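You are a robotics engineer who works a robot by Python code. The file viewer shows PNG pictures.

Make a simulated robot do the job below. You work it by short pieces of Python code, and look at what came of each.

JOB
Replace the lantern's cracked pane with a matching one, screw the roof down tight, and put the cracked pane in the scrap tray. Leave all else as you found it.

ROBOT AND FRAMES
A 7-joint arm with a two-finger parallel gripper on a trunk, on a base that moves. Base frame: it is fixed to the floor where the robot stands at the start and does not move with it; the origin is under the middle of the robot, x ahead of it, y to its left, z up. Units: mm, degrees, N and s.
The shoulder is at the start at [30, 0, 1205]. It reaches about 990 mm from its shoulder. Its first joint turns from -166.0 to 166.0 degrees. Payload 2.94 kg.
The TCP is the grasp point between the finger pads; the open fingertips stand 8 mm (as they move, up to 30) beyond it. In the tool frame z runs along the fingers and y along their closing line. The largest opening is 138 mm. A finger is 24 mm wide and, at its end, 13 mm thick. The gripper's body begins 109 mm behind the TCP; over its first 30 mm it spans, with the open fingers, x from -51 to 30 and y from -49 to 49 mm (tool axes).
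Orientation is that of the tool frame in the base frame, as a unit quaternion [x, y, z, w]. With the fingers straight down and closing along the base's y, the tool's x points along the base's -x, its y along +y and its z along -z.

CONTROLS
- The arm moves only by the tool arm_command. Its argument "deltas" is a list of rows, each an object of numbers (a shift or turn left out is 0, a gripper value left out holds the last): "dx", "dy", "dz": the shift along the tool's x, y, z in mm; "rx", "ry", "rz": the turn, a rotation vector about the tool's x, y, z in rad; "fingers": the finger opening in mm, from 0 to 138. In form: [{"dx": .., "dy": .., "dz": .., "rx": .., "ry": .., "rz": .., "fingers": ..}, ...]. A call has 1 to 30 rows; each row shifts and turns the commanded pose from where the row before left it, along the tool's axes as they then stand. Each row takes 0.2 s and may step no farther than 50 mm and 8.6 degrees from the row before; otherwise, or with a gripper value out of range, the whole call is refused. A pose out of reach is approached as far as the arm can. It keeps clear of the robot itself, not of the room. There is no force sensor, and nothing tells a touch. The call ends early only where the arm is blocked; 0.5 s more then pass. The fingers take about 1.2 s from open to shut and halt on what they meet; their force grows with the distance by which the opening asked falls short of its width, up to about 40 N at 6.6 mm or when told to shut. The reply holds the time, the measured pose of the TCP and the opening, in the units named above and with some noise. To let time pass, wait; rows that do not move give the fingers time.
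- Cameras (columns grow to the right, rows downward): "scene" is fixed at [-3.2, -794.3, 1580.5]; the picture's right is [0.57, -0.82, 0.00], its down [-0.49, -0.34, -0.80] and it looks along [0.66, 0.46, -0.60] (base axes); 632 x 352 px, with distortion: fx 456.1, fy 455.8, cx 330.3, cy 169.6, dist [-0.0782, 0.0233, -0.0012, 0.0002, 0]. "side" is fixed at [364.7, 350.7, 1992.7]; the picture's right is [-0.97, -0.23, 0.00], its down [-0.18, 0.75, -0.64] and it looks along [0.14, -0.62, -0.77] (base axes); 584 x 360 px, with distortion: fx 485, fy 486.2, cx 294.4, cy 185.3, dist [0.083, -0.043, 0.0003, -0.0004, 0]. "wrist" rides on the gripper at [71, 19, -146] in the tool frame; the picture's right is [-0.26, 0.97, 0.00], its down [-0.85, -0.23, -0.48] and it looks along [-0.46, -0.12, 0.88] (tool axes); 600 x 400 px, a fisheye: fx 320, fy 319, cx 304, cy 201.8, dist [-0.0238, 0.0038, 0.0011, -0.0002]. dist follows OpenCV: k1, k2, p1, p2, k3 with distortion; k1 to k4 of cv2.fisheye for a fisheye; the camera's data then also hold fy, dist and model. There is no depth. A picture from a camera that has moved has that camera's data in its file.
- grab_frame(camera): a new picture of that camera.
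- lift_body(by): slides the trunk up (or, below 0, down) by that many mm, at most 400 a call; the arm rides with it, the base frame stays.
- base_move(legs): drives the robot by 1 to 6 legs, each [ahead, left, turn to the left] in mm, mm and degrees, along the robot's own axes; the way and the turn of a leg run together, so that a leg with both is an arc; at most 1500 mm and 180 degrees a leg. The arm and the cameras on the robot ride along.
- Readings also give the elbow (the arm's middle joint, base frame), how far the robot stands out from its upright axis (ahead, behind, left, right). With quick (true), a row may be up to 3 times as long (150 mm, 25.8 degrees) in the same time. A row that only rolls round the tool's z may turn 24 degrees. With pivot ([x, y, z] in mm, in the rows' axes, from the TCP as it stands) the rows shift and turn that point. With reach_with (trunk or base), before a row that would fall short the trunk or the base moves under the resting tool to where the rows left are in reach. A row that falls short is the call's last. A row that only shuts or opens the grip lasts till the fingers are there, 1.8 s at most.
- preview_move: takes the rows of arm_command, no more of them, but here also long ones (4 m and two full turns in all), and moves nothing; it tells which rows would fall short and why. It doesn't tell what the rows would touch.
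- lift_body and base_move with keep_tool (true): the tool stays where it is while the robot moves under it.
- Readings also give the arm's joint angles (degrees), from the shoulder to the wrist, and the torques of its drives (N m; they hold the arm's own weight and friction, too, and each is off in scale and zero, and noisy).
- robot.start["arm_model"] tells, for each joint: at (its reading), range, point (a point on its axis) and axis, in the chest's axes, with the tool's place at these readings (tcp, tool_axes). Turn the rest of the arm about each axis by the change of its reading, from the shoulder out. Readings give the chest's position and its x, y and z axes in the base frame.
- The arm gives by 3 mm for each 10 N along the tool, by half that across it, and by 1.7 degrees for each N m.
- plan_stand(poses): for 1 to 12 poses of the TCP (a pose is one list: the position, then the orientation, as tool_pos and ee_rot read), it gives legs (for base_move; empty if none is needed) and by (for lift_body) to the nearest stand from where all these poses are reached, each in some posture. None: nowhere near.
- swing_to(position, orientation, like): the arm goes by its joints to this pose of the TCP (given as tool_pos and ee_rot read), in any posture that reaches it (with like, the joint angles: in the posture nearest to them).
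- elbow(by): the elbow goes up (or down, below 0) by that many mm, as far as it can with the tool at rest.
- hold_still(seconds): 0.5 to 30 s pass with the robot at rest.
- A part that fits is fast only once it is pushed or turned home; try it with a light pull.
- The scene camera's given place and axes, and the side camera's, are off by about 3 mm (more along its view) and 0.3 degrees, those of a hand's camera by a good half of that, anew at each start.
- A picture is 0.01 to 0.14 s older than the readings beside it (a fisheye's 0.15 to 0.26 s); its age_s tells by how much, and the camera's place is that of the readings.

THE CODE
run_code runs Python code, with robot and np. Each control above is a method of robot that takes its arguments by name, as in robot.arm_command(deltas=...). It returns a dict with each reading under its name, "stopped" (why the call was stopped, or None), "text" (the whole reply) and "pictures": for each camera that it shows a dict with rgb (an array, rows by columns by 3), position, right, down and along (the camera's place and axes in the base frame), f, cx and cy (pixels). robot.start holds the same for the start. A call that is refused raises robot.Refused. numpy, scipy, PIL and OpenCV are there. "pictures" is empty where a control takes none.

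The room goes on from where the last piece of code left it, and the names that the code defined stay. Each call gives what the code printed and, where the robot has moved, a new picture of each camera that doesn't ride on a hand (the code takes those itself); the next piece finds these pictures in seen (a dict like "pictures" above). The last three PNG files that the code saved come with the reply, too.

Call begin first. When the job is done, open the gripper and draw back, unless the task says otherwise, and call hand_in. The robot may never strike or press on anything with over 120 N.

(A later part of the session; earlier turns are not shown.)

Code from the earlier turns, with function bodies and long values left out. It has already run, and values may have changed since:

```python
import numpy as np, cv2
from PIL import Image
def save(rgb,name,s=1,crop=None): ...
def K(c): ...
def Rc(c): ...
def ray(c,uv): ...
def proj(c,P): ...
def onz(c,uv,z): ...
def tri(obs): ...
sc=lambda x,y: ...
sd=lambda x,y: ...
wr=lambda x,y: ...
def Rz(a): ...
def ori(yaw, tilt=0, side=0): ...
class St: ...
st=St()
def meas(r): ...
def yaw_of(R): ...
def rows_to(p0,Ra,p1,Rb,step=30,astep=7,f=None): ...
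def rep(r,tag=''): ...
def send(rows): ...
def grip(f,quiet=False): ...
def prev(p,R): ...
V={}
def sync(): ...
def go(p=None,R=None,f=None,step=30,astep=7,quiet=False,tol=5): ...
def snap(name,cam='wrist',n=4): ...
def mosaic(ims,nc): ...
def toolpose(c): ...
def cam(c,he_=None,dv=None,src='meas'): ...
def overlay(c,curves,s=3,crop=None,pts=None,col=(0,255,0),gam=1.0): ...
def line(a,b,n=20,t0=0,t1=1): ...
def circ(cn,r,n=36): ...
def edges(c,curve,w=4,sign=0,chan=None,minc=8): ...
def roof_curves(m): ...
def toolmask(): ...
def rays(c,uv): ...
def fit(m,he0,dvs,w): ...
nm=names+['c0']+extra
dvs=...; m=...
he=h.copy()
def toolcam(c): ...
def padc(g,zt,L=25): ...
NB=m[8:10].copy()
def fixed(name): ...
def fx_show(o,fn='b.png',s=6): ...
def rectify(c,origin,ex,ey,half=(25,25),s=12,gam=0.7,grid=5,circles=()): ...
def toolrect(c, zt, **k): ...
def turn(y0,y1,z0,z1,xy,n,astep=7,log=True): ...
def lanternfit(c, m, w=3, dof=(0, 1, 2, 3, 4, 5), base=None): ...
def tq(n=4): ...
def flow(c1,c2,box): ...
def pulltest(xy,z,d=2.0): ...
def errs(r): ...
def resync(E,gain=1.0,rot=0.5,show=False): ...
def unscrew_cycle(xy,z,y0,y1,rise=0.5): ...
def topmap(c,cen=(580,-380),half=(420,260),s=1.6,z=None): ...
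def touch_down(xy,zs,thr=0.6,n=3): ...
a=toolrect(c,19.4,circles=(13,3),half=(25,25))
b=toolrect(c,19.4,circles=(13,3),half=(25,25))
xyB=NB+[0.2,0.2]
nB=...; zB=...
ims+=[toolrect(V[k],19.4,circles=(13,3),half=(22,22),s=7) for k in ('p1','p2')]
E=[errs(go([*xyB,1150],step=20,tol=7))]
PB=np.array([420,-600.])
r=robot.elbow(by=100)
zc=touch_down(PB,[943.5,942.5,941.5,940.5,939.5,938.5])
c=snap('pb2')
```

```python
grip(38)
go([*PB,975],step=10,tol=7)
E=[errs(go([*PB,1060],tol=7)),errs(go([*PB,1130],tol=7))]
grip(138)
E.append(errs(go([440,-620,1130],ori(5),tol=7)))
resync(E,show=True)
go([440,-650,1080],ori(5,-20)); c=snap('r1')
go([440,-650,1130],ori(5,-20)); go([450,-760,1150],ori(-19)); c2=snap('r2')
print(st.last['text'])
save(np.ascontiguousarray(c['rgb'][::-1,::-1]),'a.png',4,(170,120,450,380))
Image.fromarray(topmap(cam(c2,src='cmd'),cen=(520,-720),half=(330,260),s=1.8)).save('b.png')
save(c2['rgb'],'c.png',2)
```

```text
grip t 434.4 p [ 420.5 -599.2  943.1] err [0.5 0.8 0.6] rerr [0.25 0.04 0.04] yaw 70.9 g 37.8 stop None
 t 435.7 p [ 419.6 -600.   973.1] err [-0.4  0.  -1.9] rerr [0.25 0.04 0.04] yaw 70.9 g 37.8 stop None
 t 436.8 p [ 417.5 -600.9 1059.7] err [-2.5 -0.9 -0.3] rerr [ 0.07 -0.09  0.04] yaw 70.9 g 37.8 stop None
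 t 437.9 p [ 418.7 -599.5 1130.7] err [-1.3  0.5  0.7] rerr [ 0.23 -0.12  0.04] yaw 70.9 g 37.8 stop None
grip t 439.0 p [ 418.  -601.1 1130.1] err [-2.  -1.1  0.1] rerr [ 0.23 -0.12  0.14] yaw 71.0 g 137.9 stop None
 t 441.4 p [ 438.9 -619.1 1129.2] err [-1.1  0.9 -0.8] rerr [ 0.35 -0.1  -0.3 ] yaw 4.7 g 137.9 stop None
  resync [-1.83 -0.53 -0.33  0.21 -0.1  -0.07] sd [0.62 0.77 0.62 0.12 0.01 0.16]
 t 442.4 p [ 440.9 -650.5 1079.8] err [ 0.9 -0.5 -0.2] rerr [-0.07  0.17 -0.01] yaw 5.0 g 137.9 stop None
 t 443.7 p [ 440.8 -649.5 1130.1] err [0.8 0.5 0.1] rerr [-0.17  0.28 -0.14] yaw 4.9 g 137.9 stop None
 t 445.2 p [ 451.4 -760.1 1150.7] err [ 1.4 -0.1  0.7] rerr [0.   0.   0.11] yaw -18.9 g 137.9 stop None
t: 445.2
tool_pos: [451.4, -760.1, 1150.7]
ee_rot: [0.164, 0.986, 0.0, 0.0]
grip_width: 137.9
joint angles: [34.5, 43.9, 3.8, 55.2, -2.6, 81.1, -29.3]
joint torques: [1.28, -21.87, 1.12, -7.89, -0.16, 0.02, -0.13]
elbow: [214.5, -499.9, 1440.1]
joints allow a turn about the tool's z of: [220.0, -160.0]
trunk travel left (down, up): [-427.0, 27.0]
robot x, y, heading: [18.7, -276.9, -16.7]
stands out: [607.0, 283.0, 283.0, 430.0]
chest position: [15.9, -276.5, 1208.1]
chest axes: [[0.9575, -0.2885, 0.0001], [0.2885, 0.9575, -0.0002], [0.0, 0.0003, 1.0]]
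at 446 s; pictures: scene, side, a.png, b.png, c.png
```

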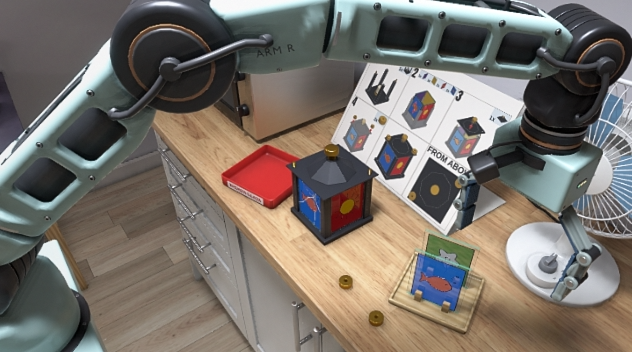

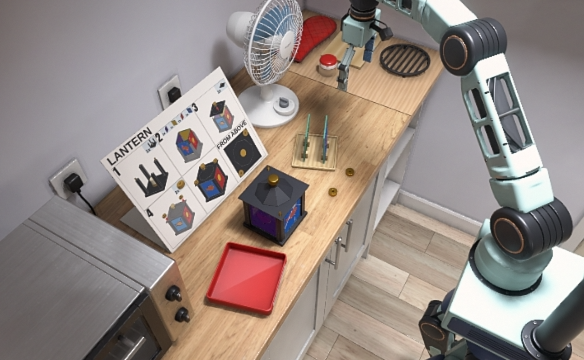

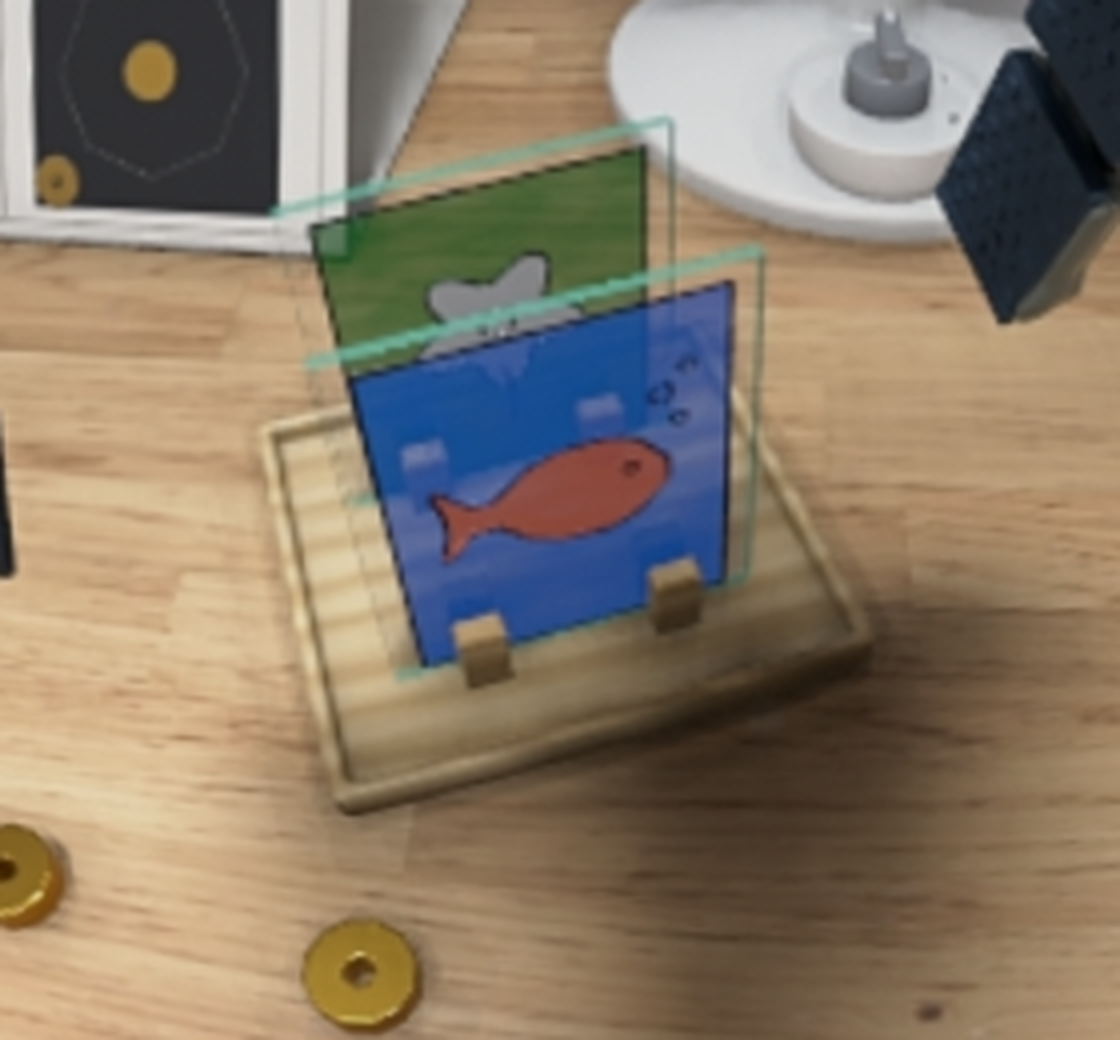

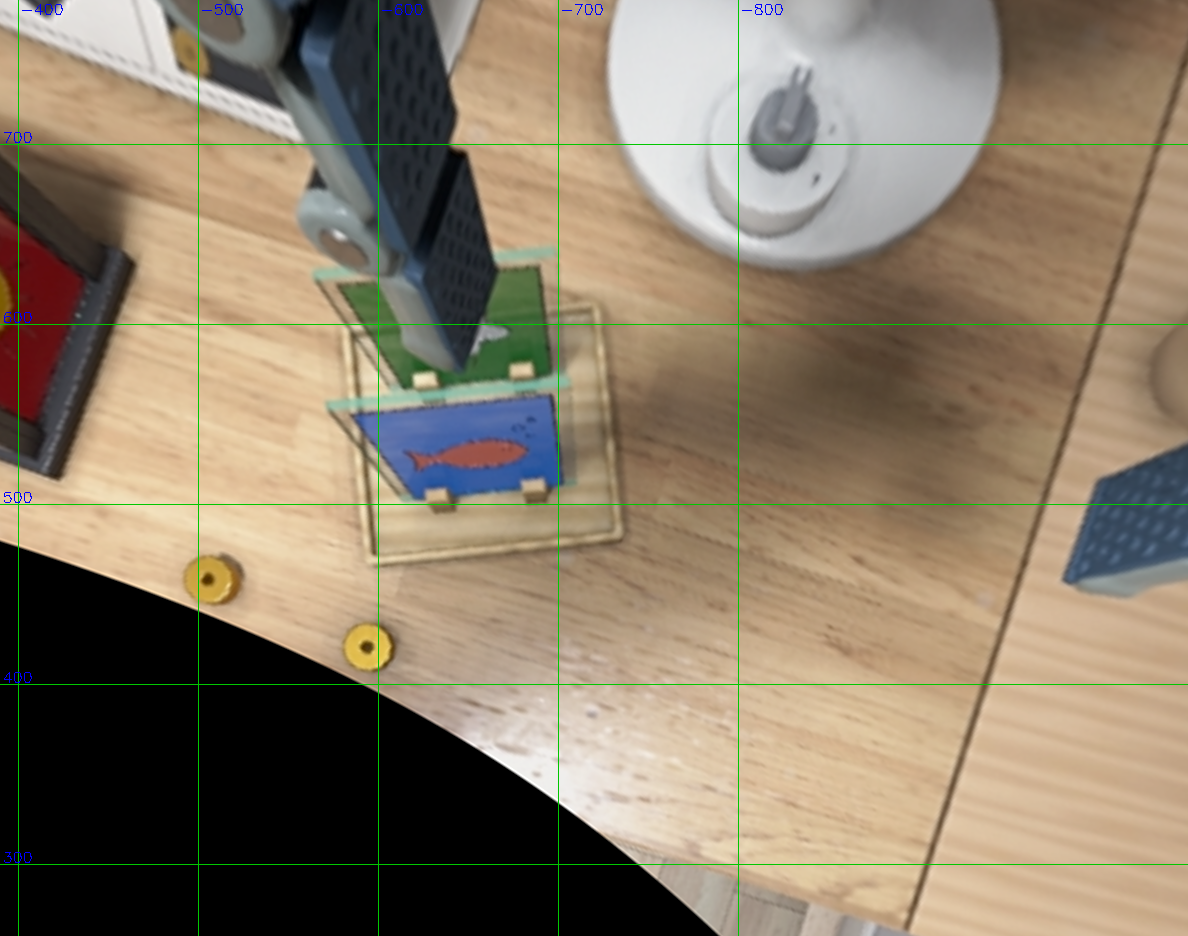

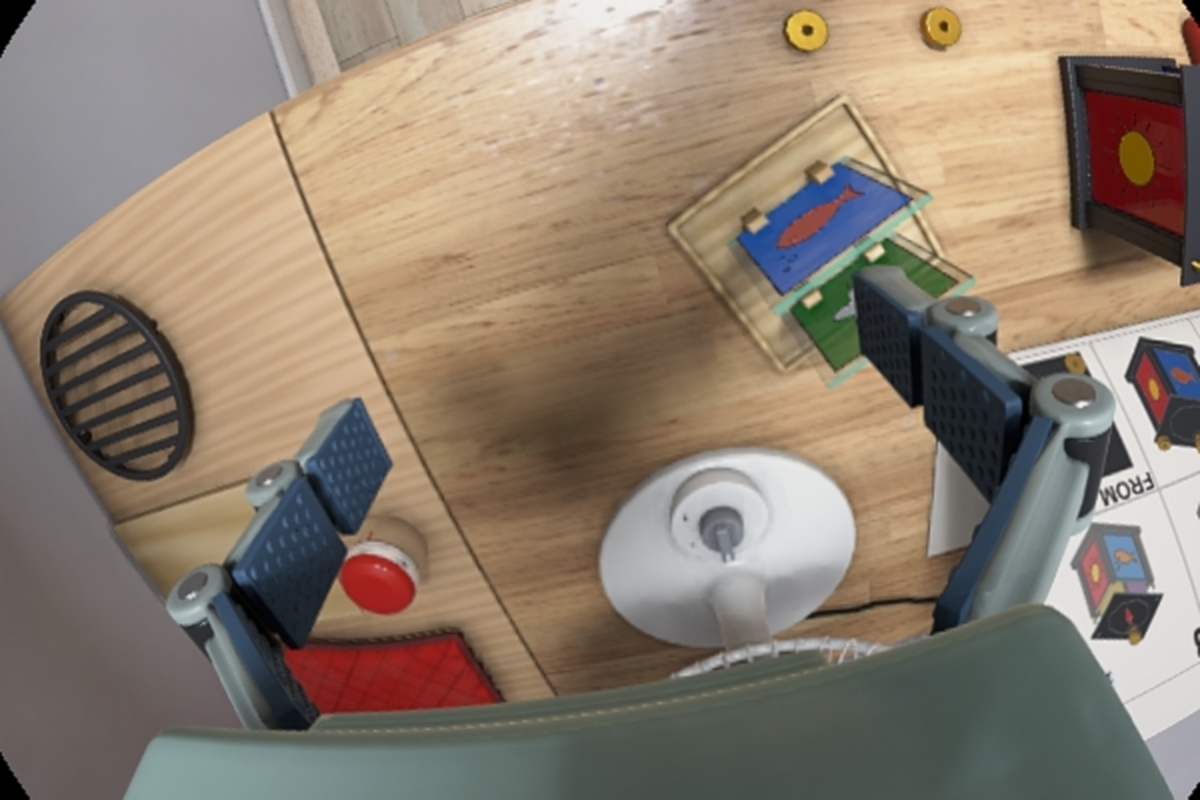

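```python
ims=[]
for n in ('e1','e3','e4'):
    i=nm.index(n); cc=cam(V[n],he,dvs[i],'cmd')
    cu=[circ([*m[:2],1088],14),circ([*m[:2],1075],14)]
    uv=proj(cc,[[*m[:2],1078]])[0]
    ims.append(overlay(cc,cu,9,(int(uv[0])-28,int(uv[1])-30,int(uv[0])+28,int(uv[1])+26),gam=0.7))
for n in ('cy-19','cy71','cy155'):
    i=nm.index(n); cc=cam(V[n],he,dvs[i],'cmd')
    uv=proj(cc,[[*m[:2],1084]])[0]
    ims.append(overlay(cc,cu,9,(int(uv[0])-28,int(uv[1])-30,int(uv[0])+28,int(uv[1])+26),gam=0.7))
Image.fromarray(mosaic(ims,3)).save('a.png')
LC=m[:2].copy()
E=[errs(go([500,-560,1170],ori(-19.1)))]
E.append(errs(go([*LC,1170])))
E.append(errs(go([*LC,1135])))
resync(E,show=True)
go([*LC,1125],ori(-19.1)); c=snap('k1')
Image.fromarray(overlay(cam(c,src='cmd'),roof_curves(m)+cu,3.5,(170,10,430,260),gam=0.7)).save('b.png')
```

```text
t 447.6 p [ 499.7 -559.5 1169.1] err [-0.3  0.5 -0.9] rerr [-0.23  0.04  0.21] yaw -18.9 g 137.9 stop None
 t 449.4 p [ 591.4 -389.1 1168.5] err [ 0.63  0.06 -1.5 ] rerr [-0.21  0.15  0.21] yaw -18.9 g 137.9 stop None
 t 450.2 p [ 593.1 -388.  1135.4] err [2.33 1.16 0.4 ] rerr [-0.09  0.13  0.23] yaw -18.9 g 137.9 stop None
  resync [ 0.69 -0.12 -0.87 -0.18  0.11  0.22] sd [1.09 0.45 0.79 0.06 0.05 0.01]
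 t 450.8 p [ 589.9 -388.6 1126.6] err [-0.87  0.56  1.6 ] rerr [ 0.    0.   -0.24] yaw -19.3 g 137.9 stop None
at 451 s; pictures: scene, side, a.png, b.png
```

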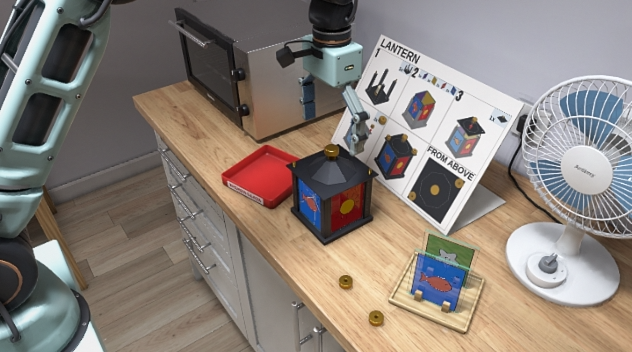

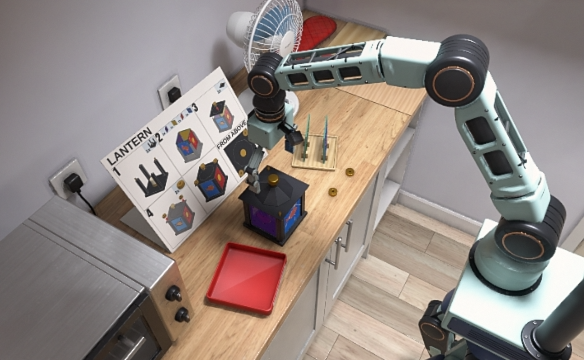

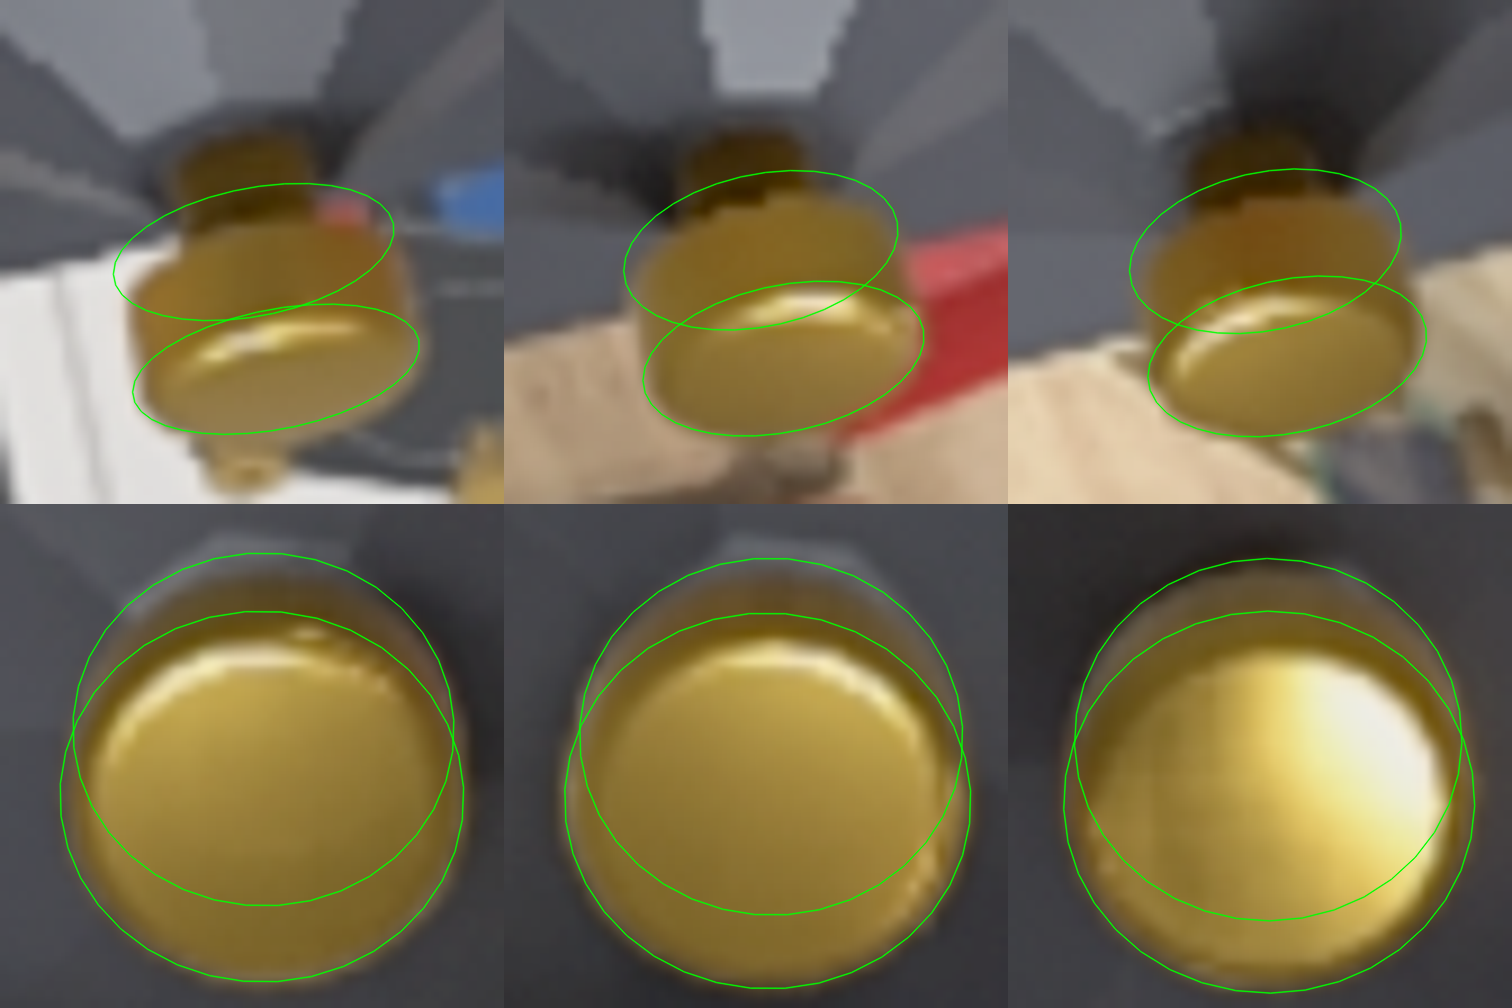

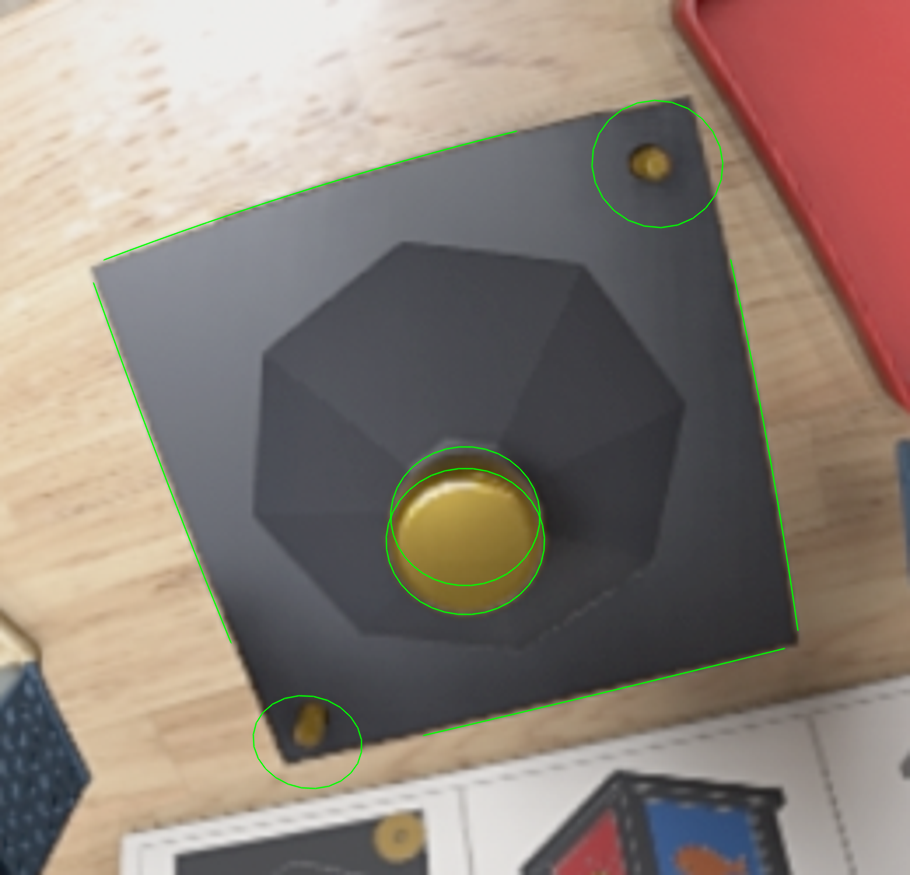

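```python
grip(44)
go([*LC,1108],step=8); go([*LC,1100],step=4)
c=snap('k2'); a=toolrect(c,1100-1089,circles=(14,),half=(30,30),s=10)
t0=tq()
r=grip(18); print(tq()-t0)
c=snap('k3'); b=toolrect(c,1100-1089,circles=(14,),half=(30,30),s=10)
Image.fromarray(np.hstack([a,b])).save('a.png')
assert 25<r['grip_width']<30
for z in (1102,1105,1109):
    go([*LC,z],step=1.5); print(tq(3)-t0)
c=snap('k4')
Image.fromarray(overlay(c,[],3,(150,0,470,280),gam=0.7)).save('b.png')
fx_show(fixed('k4'),'c.png')
```

```text
grip t 452.4 p [ 590.1 -388.7 1126.7] err [-0.67  0.46  1.7 ] rerr [ 0.    0.   -0.24] yaw -19.3 g 43.8 stop None
 t 453.5 p [ 591.9 -389.6 1108. ] err [ 1.13 -0.44  0.  ] rerr [ 0.    0.   -0.24] yaw -19.3 g 43.8 stop None
 t 454.4 p [ 591.2 -389.5 1101. ] err [ 0.43 -0.34  1.  ] rerr [-0.09  0.13 -0.24] yaw -19.3 g 43.8 stop None
grip t 457.7 p [ 591.3 -389.5 1101. ] err [ 0.53 -0.34  1.  ] rerr [ 0.    0.   -0.24] yaw -19.3 g 27.6 stop None
[ 0.01 -0.29 -0.15  0.4  -0.01 -0.02  0.03]
 t 461.0 p [ 591.4 -389.5 1102.6] err [ 0.63 -0.34  0.6 ] rerr [ 0.    0.   -0.24] yaw -19.3 g 27.6 stop None
[ 0.14 -1.24  0.1  -0.95  0.01 -0.    0.03]
 t 463.0 p [ 592.3 -389.8 1105. ] err [ 1.53 -0.64  0.  ] rerr [ 0.    0.   -0.24] yaw -19.3 g 27.6 stop None
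[ 0.07 -1.33  0.   -0.78  0.   -0.01  0.04]
 t 465.6 p [ 590.3 -388.8 1109.3] err [-0.47  0.36  0.3 ] rerr [ 0.    0.   -0.24] yaw -19.3 g 27.6 stop None
[ 0.1  -1.28  0.18 -0.83 -0.   -0.    0.04]
at 468 s; pictures: scene, side, a.png, b.png, c.png
```

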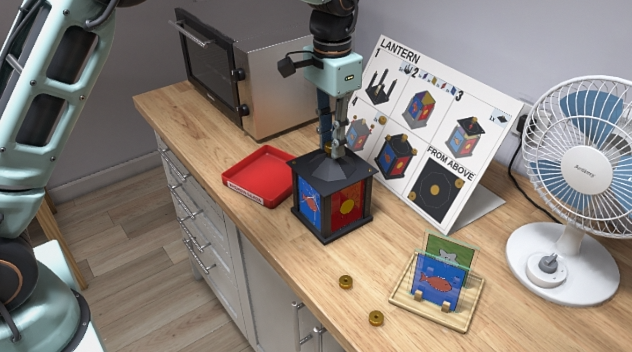

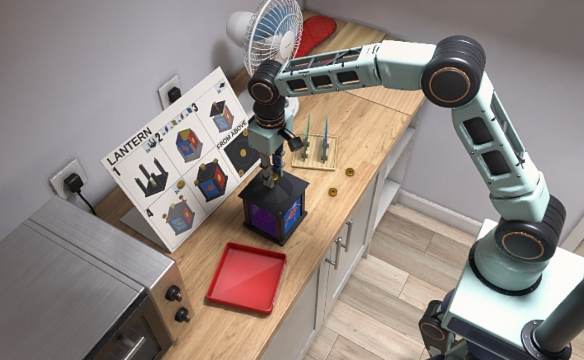

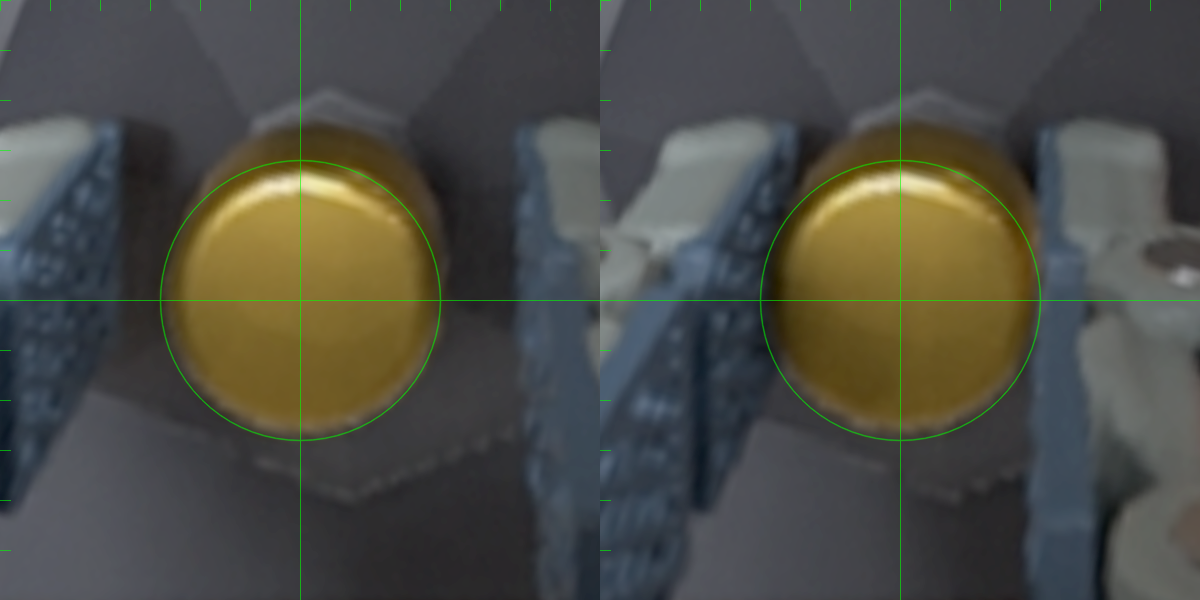

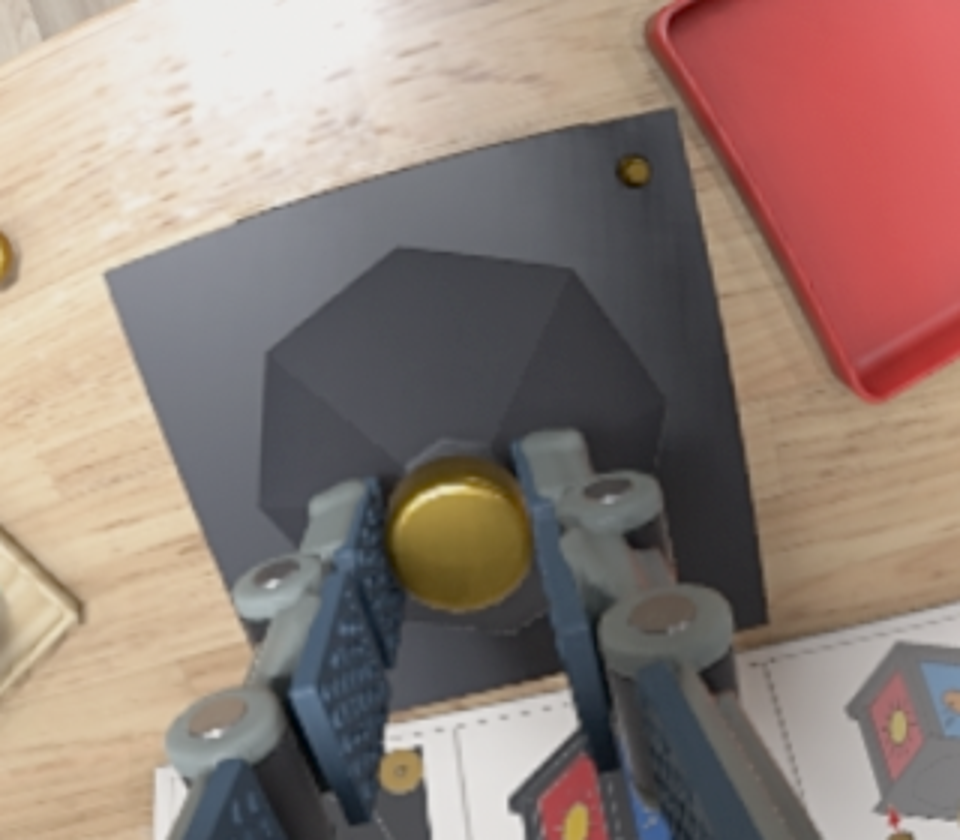

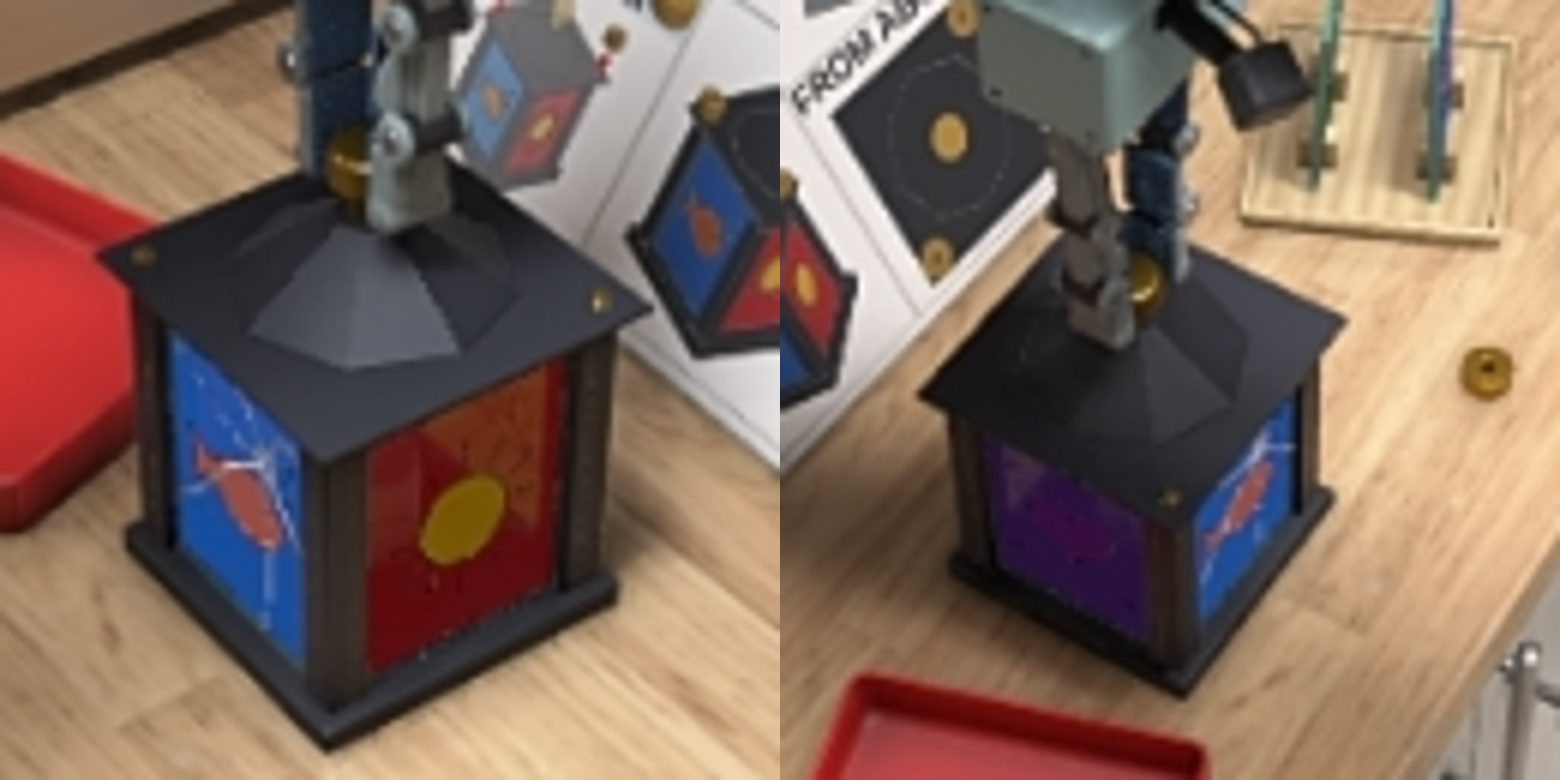

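```python
go([*LC,1113],step=2); snap('k5'); go([*LC,1120],step=3); snap('k6')
E=[errs(go([*LC,1160],step=15))]
c=snap('k7'); fx_show(fixed('k7'),'a.png')
PR=np.array([405,-815.])
E.append(errs(go([480,-560,1160],step=22))); E.append(errs(go([*PR,1160],step=22)))
E.append(errs(go([*PR,1080],step=20))); E.append(errs(go([*PR,1010],step=15)))
resync(E[2:],show=True)
go([*PR,990],ori(-19.1),step=8)
c=snap('k8'); save(c['rgb'],'b.png',2)
print(st.last['text'])
```

```text
t 468.3 p [ 592.  -388.7 1113.5] err [1.23 0.46 0.5 ] rerr [ 0.    0.   -0.24] yaw -19.3 g 27.6 stop None
 t 469.7 p [ 590.4 -389.5 1119.9] err [-0.37 -0.34 -0.1 ] rerr [ 0.    0.   -0.24] yaw -19.3 g 27.6 stop None
 t 471.3 p [ 589.9 -388.4 1161. ] err [-0.87  0.76  1.  ] rerr [ 0.    0.   -0.24] yaw -19.3 g 27.6 stop None
 t 474.2 p [ 480.4 -559.8 1160.3] err [0.4 0.2 0.3] rerr [ 0.    0.   -0.24] yaw -19.3 g 27.6 stop None
 t 477.3 p [ 404.9 -814.6 1159.5] err [-0.1  0.4 -0.5] rerr [-0.11  0.02 -0.24] yaw -19.3 g 27.6 stop None
 t 478.5 p [ 404.1 -814.1 1080.1] err [-0.9  0.9  0.1] rerr [-0.11  0.02 -0.24] yaw -19.3 g 27.6 stop None
 t 479.9 p [ 404.  -814.2 1009. ] err [-1.   0.8 -1. ] rerr [ 0.    0.   -0.24] yaw -19.3 g 27.6 stop None
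  resync [-0.87 -0.   -0.67 -0.08  0.01 -0.24] sd [0.4  0.22 0.45 0.05 0.01 0.  ]
 t 481.0 p [ 405.9 -814.9  990.1] err [0.9 0.1 0.1] rerr [ 0.    0.   -0.24] yaw -19.3 g 27.6 stop None
t: 481.0
tool_pos: [405.9, -814.9, 990.1]
ee_rot: [0.168, 0.986, 0.0, 0.0]
grip_width: 27.6
joint angles: [40.8, 54.2, 3.7, 62.6, -3.3, 63.2, -34.6]
joint torques: [1.23, -25.42, 1.37, -8.37, 0.02, 0.0, -0.1]
elbow: [214.7, -547.6, 1387.5]
joints allow a turn about the tool's z of: [230.0, -160.0]
trunk travel left (down, up): [-427.0, 27.0]
robot x, y, heading: [18.7, -276.9, -16.7]
stands out: [580.0, 283.0, 283.0, 452.0]
chest position: [16.2, -276.8, 1205.4]
chest axes: [[0.9575, -0.2885, -0.0002], [0.2885, 0.9575, 0.0002], [0.0001, -0.0002, 1.0]]
at 481 s; pictures: scene, side, a.png, b.png
```

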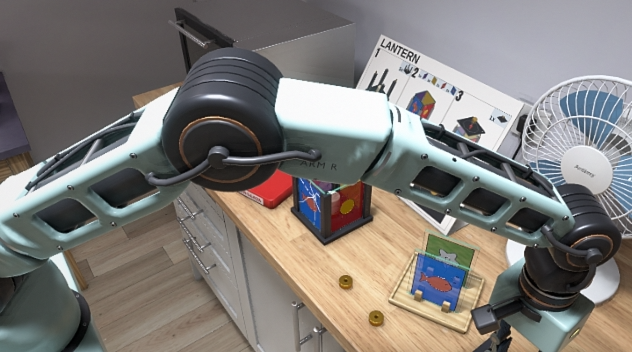

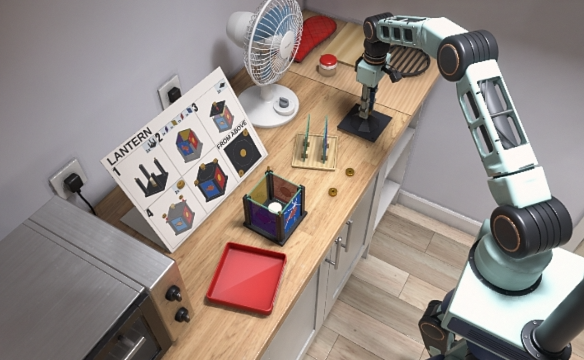

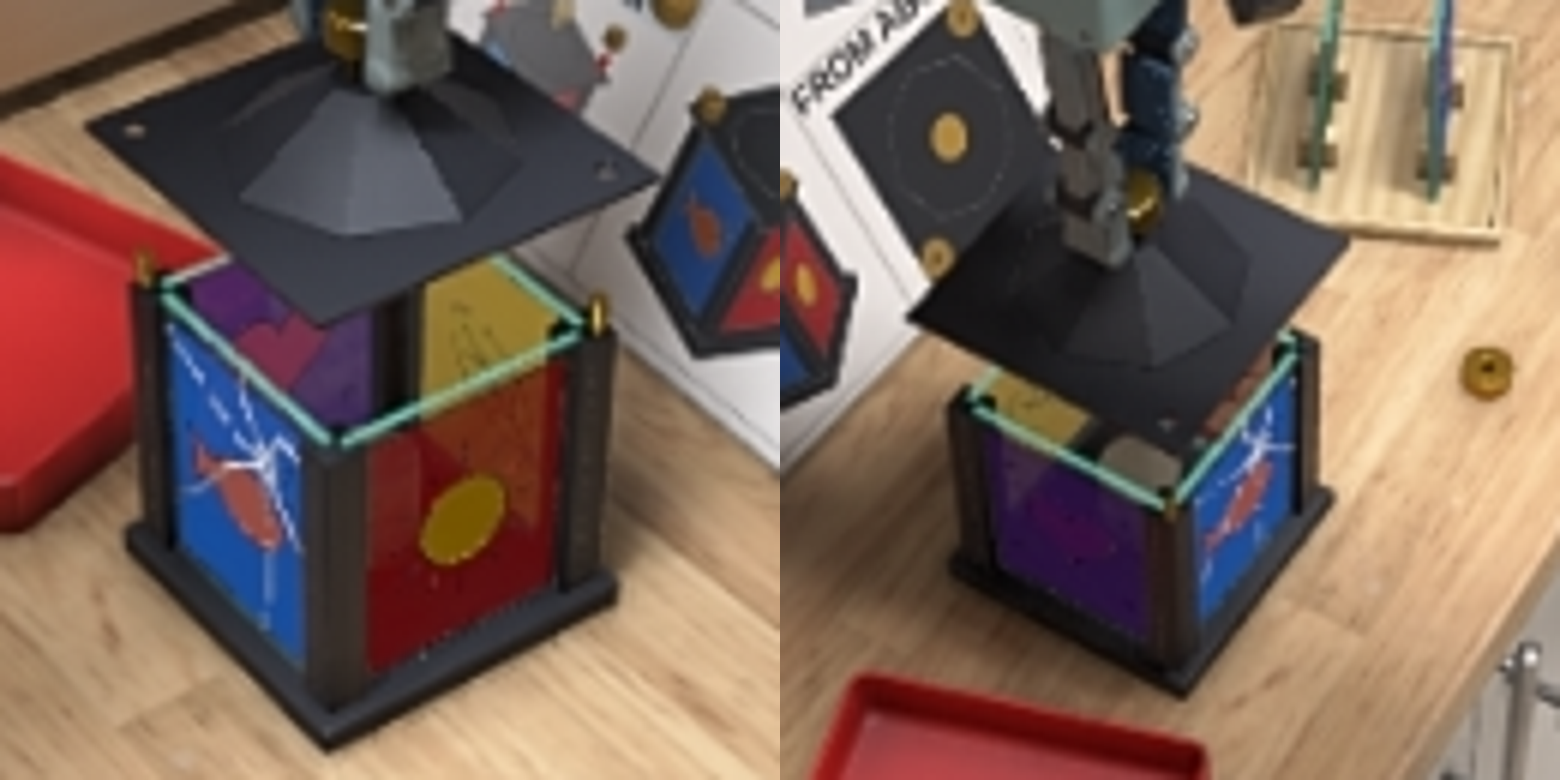

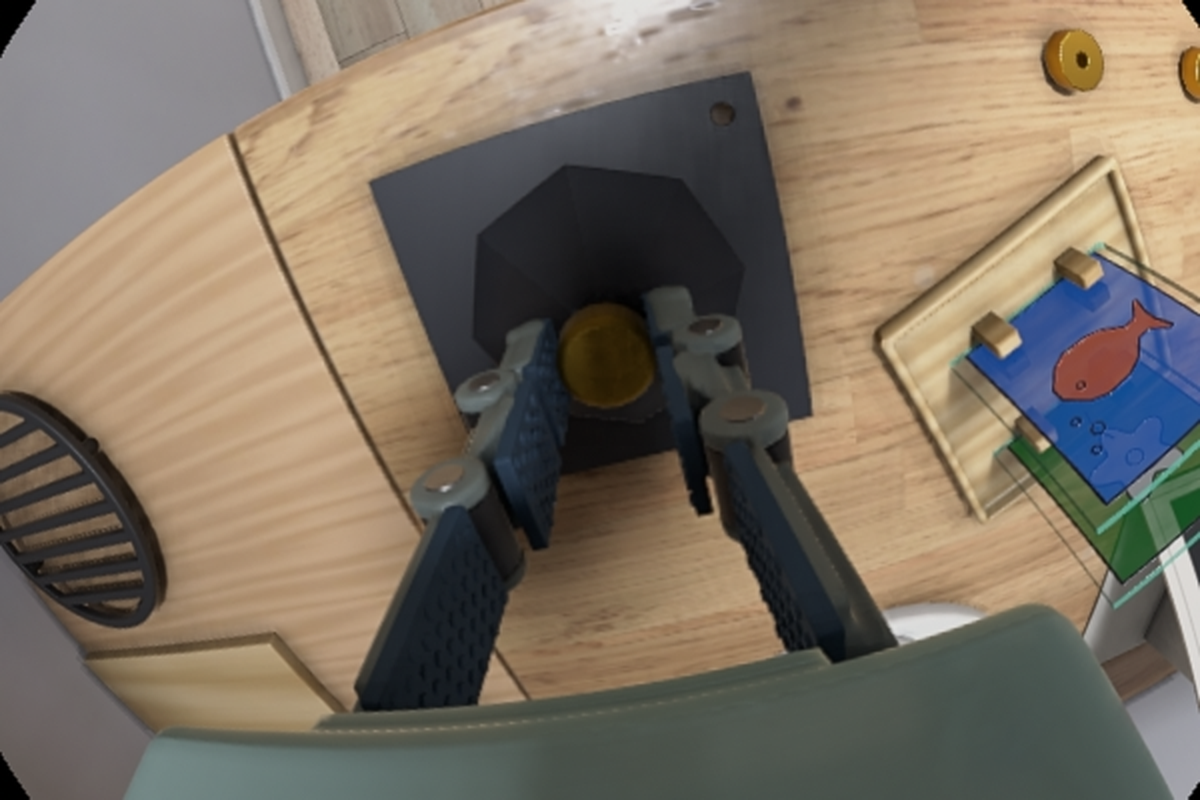

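```python
go([*PR,981],step=3)
zR=touch_down(PR,[979,977.5,976.5,975.5,974.5,973.5,972.5,971.5],thr=1.0)
print(zR)
assert zR is not None
snap('k9'); grip(44); snap('k10')
print(flow(V['k9'],V['k10'],(335,25,390,75)),flow(V['k9'],V['k10'],(175,75,215,115)),flow(V['k3'],V['k9'],(340,40,372,72)))
go([*PR,1010],step=10,tol=7)
E=[errs(go([*PR,1090],tol=7)),errs(go([*PR,1150],tol=7))]
grip(138)
E.append(errs(go([520,-500,1150],tol=7))); E.append(errs(go([*LC,1130],tol=7)))
resync(E[1:],show=True)
go([*LC,1085],ori(-19.1),step=15); c=snap('o1')
Image.fromarray(overlay(c,[],4.5,(170,0,450,270),gam=0.6)).save('a.png')
```

```text
t 482.5 p [ 405.5 -814.8  981.7] err [0.5 0.2 0.7] rerr [ 0.    0.   -0.24] yaw -19.3 g 27.6 stop None
979 [406.2, -814.8, 979.5] [-0.08 -0.11 -0.05 -0.08 -0.05 -0.02  0.04]
977.5 [405.7, -814.5, 979.4] [ 0.   -0.15 -0.1  -0.09 -0.01  0.01 -0.01]
976.5 [406.2, -814.9, 978.8] [-0.63  0.37 -0.29  0.6  -0.1  -0.05  0.07]
975.5 [406.2, -814.8, 978.8] [ 0.06  1.62  0.01  0.79 -0.05  0.06  0.  ]
975.5
grip t 492.8 p [ 405.7 -815.4  976.4] err [ 0.7 -0.4  0.9] rerr [0.   0.   0.46] yaw -18.6 g 43.7 stop None
[0.97 0.46 1.  ] [-0.27 -0.46  1.  ] [-3.83  0.25  0.72]
 t 494.5 p [ 406.1 -813.8 1010.6] err [1.1 1.2 0.6] rerr [-0.02 -0.11  0.46] yaw -18.6 g 43.7 stop None
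 t 495.5 p [ 406.  -814.1 1090.6] err [1.  0.9 0.6] rerr [-0.13 -0.09  0.46] yaw -18.6 g 43.7 stop None
 t 496.3 p [ 404.8 -814.9 1152. ] err [-0.2  0.1  2. ] rerr [-0.13 -0.09  0.46] yaw -18.6 g 43.7 stop None
grip t 497.4 p [ 405.  -814.9 1151.9] err [0.  0.1 1.9] rerr [-0.02 -0.11  0.46] yaw -18.6 g 137.9 stop None
 t 500.3 p [ 521.8 -500.  1151. ] err [1.8 0.  1. ] rerr [-0.25 -0.08  0.21] yaw -18.9 g 137.9 stop None
 t 501.7 p [ 590.6 -388.8 1131.8] err [-0.17  0.36  1.8 ] rerr [-0.23  0.04  0.21] yaw -18.9 g 137.9 stop None
  resync [ 0.28 -0.55  1.4  -0.2  -0.04  0.29] sd [0.94 0.15 0.43 0.05 0.06 0.12]
 t 503.0 p [ 590.5 -388.5 1086.4] err [-0.27  0.66  1.4 ] rerr [-0.11  0.02 -0.24] yaw -19.3 g 137.9 stop None
at 503 s; pictures: scene, side, a.png
```

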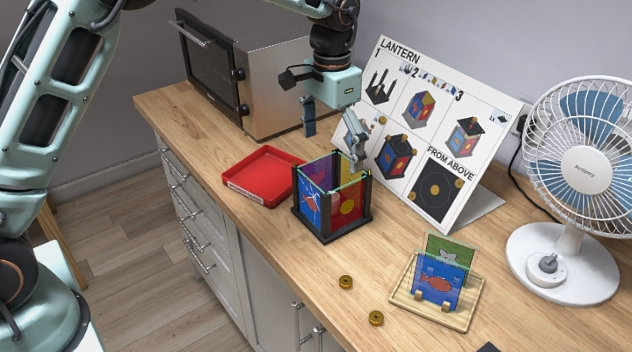

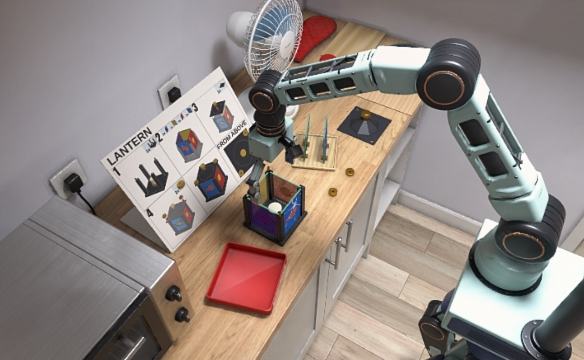

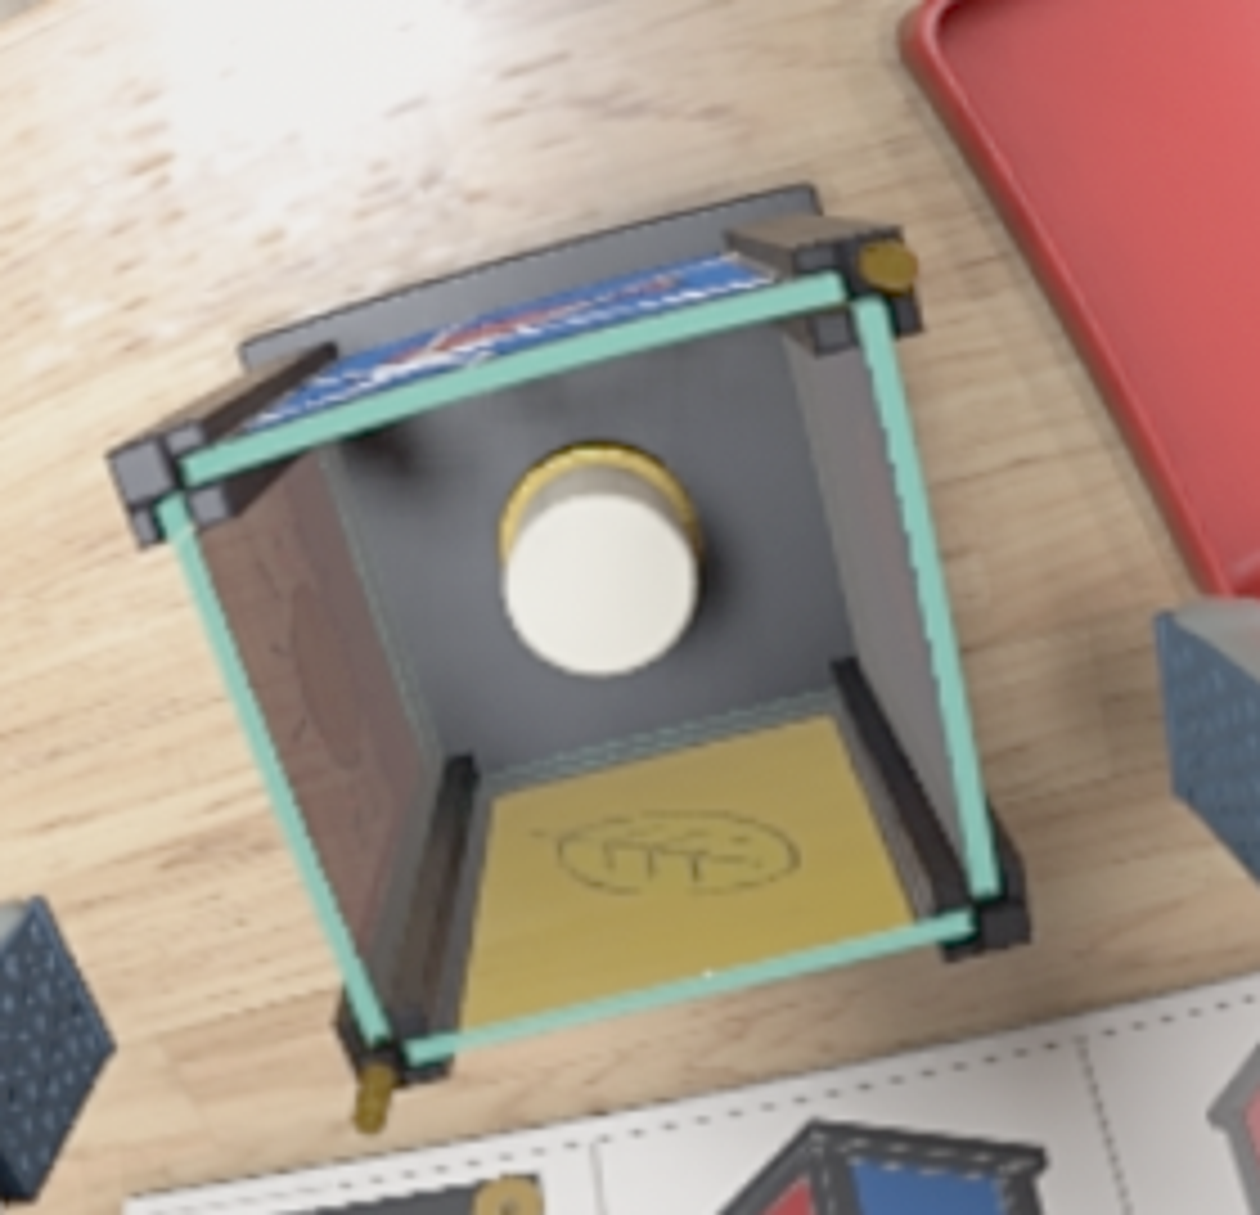

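```python
ex=Rz(-19.1)@[1,0,0]; ey=Rz(-19.1)@[0,1,0]
def LP(a,b,z): return np.array([*LC,z])+a*ex+b*ey
go(LP(-40,0,1085),ori(-19.1)); snap('o2')
go(LP(-40,0,1085),ori(70.9)); snap('o3')
go(LP(-40,0,1085),ori(-19.1)); go(LP(-50,0,1085),ori(-109.1)); snap('o4')
def lrect(c,z,cen=(0,0),half=(70,70),s=6,**k): # right = -ey, down = -ex (as seen from the robot)
    return rectify(c,LP(cen[0],cen[1],z),-ey,-ex,half=half,s=s,gam=0.6,**k)
ims=[lrect(cam(V[n],src='cmd'),1034) for n in ('o1','o2','o3','o4')]
Image.fromarray(mosaic(ims,2)).save('a.png')
```

```text
t 504.3 p [ 553.9 -374.  1086.3] err [0.93 2.07 1.3 ] rerr [ 0.06 -0.36 -0.35] yaw -19.5 g 137.9 stop None
 t 507.7 p [ 552.9 -375.4 1085.6] err [-0.07  0.67  0.6 ] rerr [ 0.32 -0.05  0.04] yaw 70.9 g 137.9 stop None
 t 511.1 p [ 553.8 -375.5 1086.4] err [0.83 0.57 1.4 ] rerr [-0.04 -0.23 -0.35] yaw -19.5 g 137.9 stop None
 t 514.2 p [ 544.3 -372.8 1085.3] err [0.78 0.   0.3 ] rerr [ 0.19  0.13 -0.12] yaw -109.2 g 137.9 stop None
at 515 s; pictures: scene, side, a.png
```

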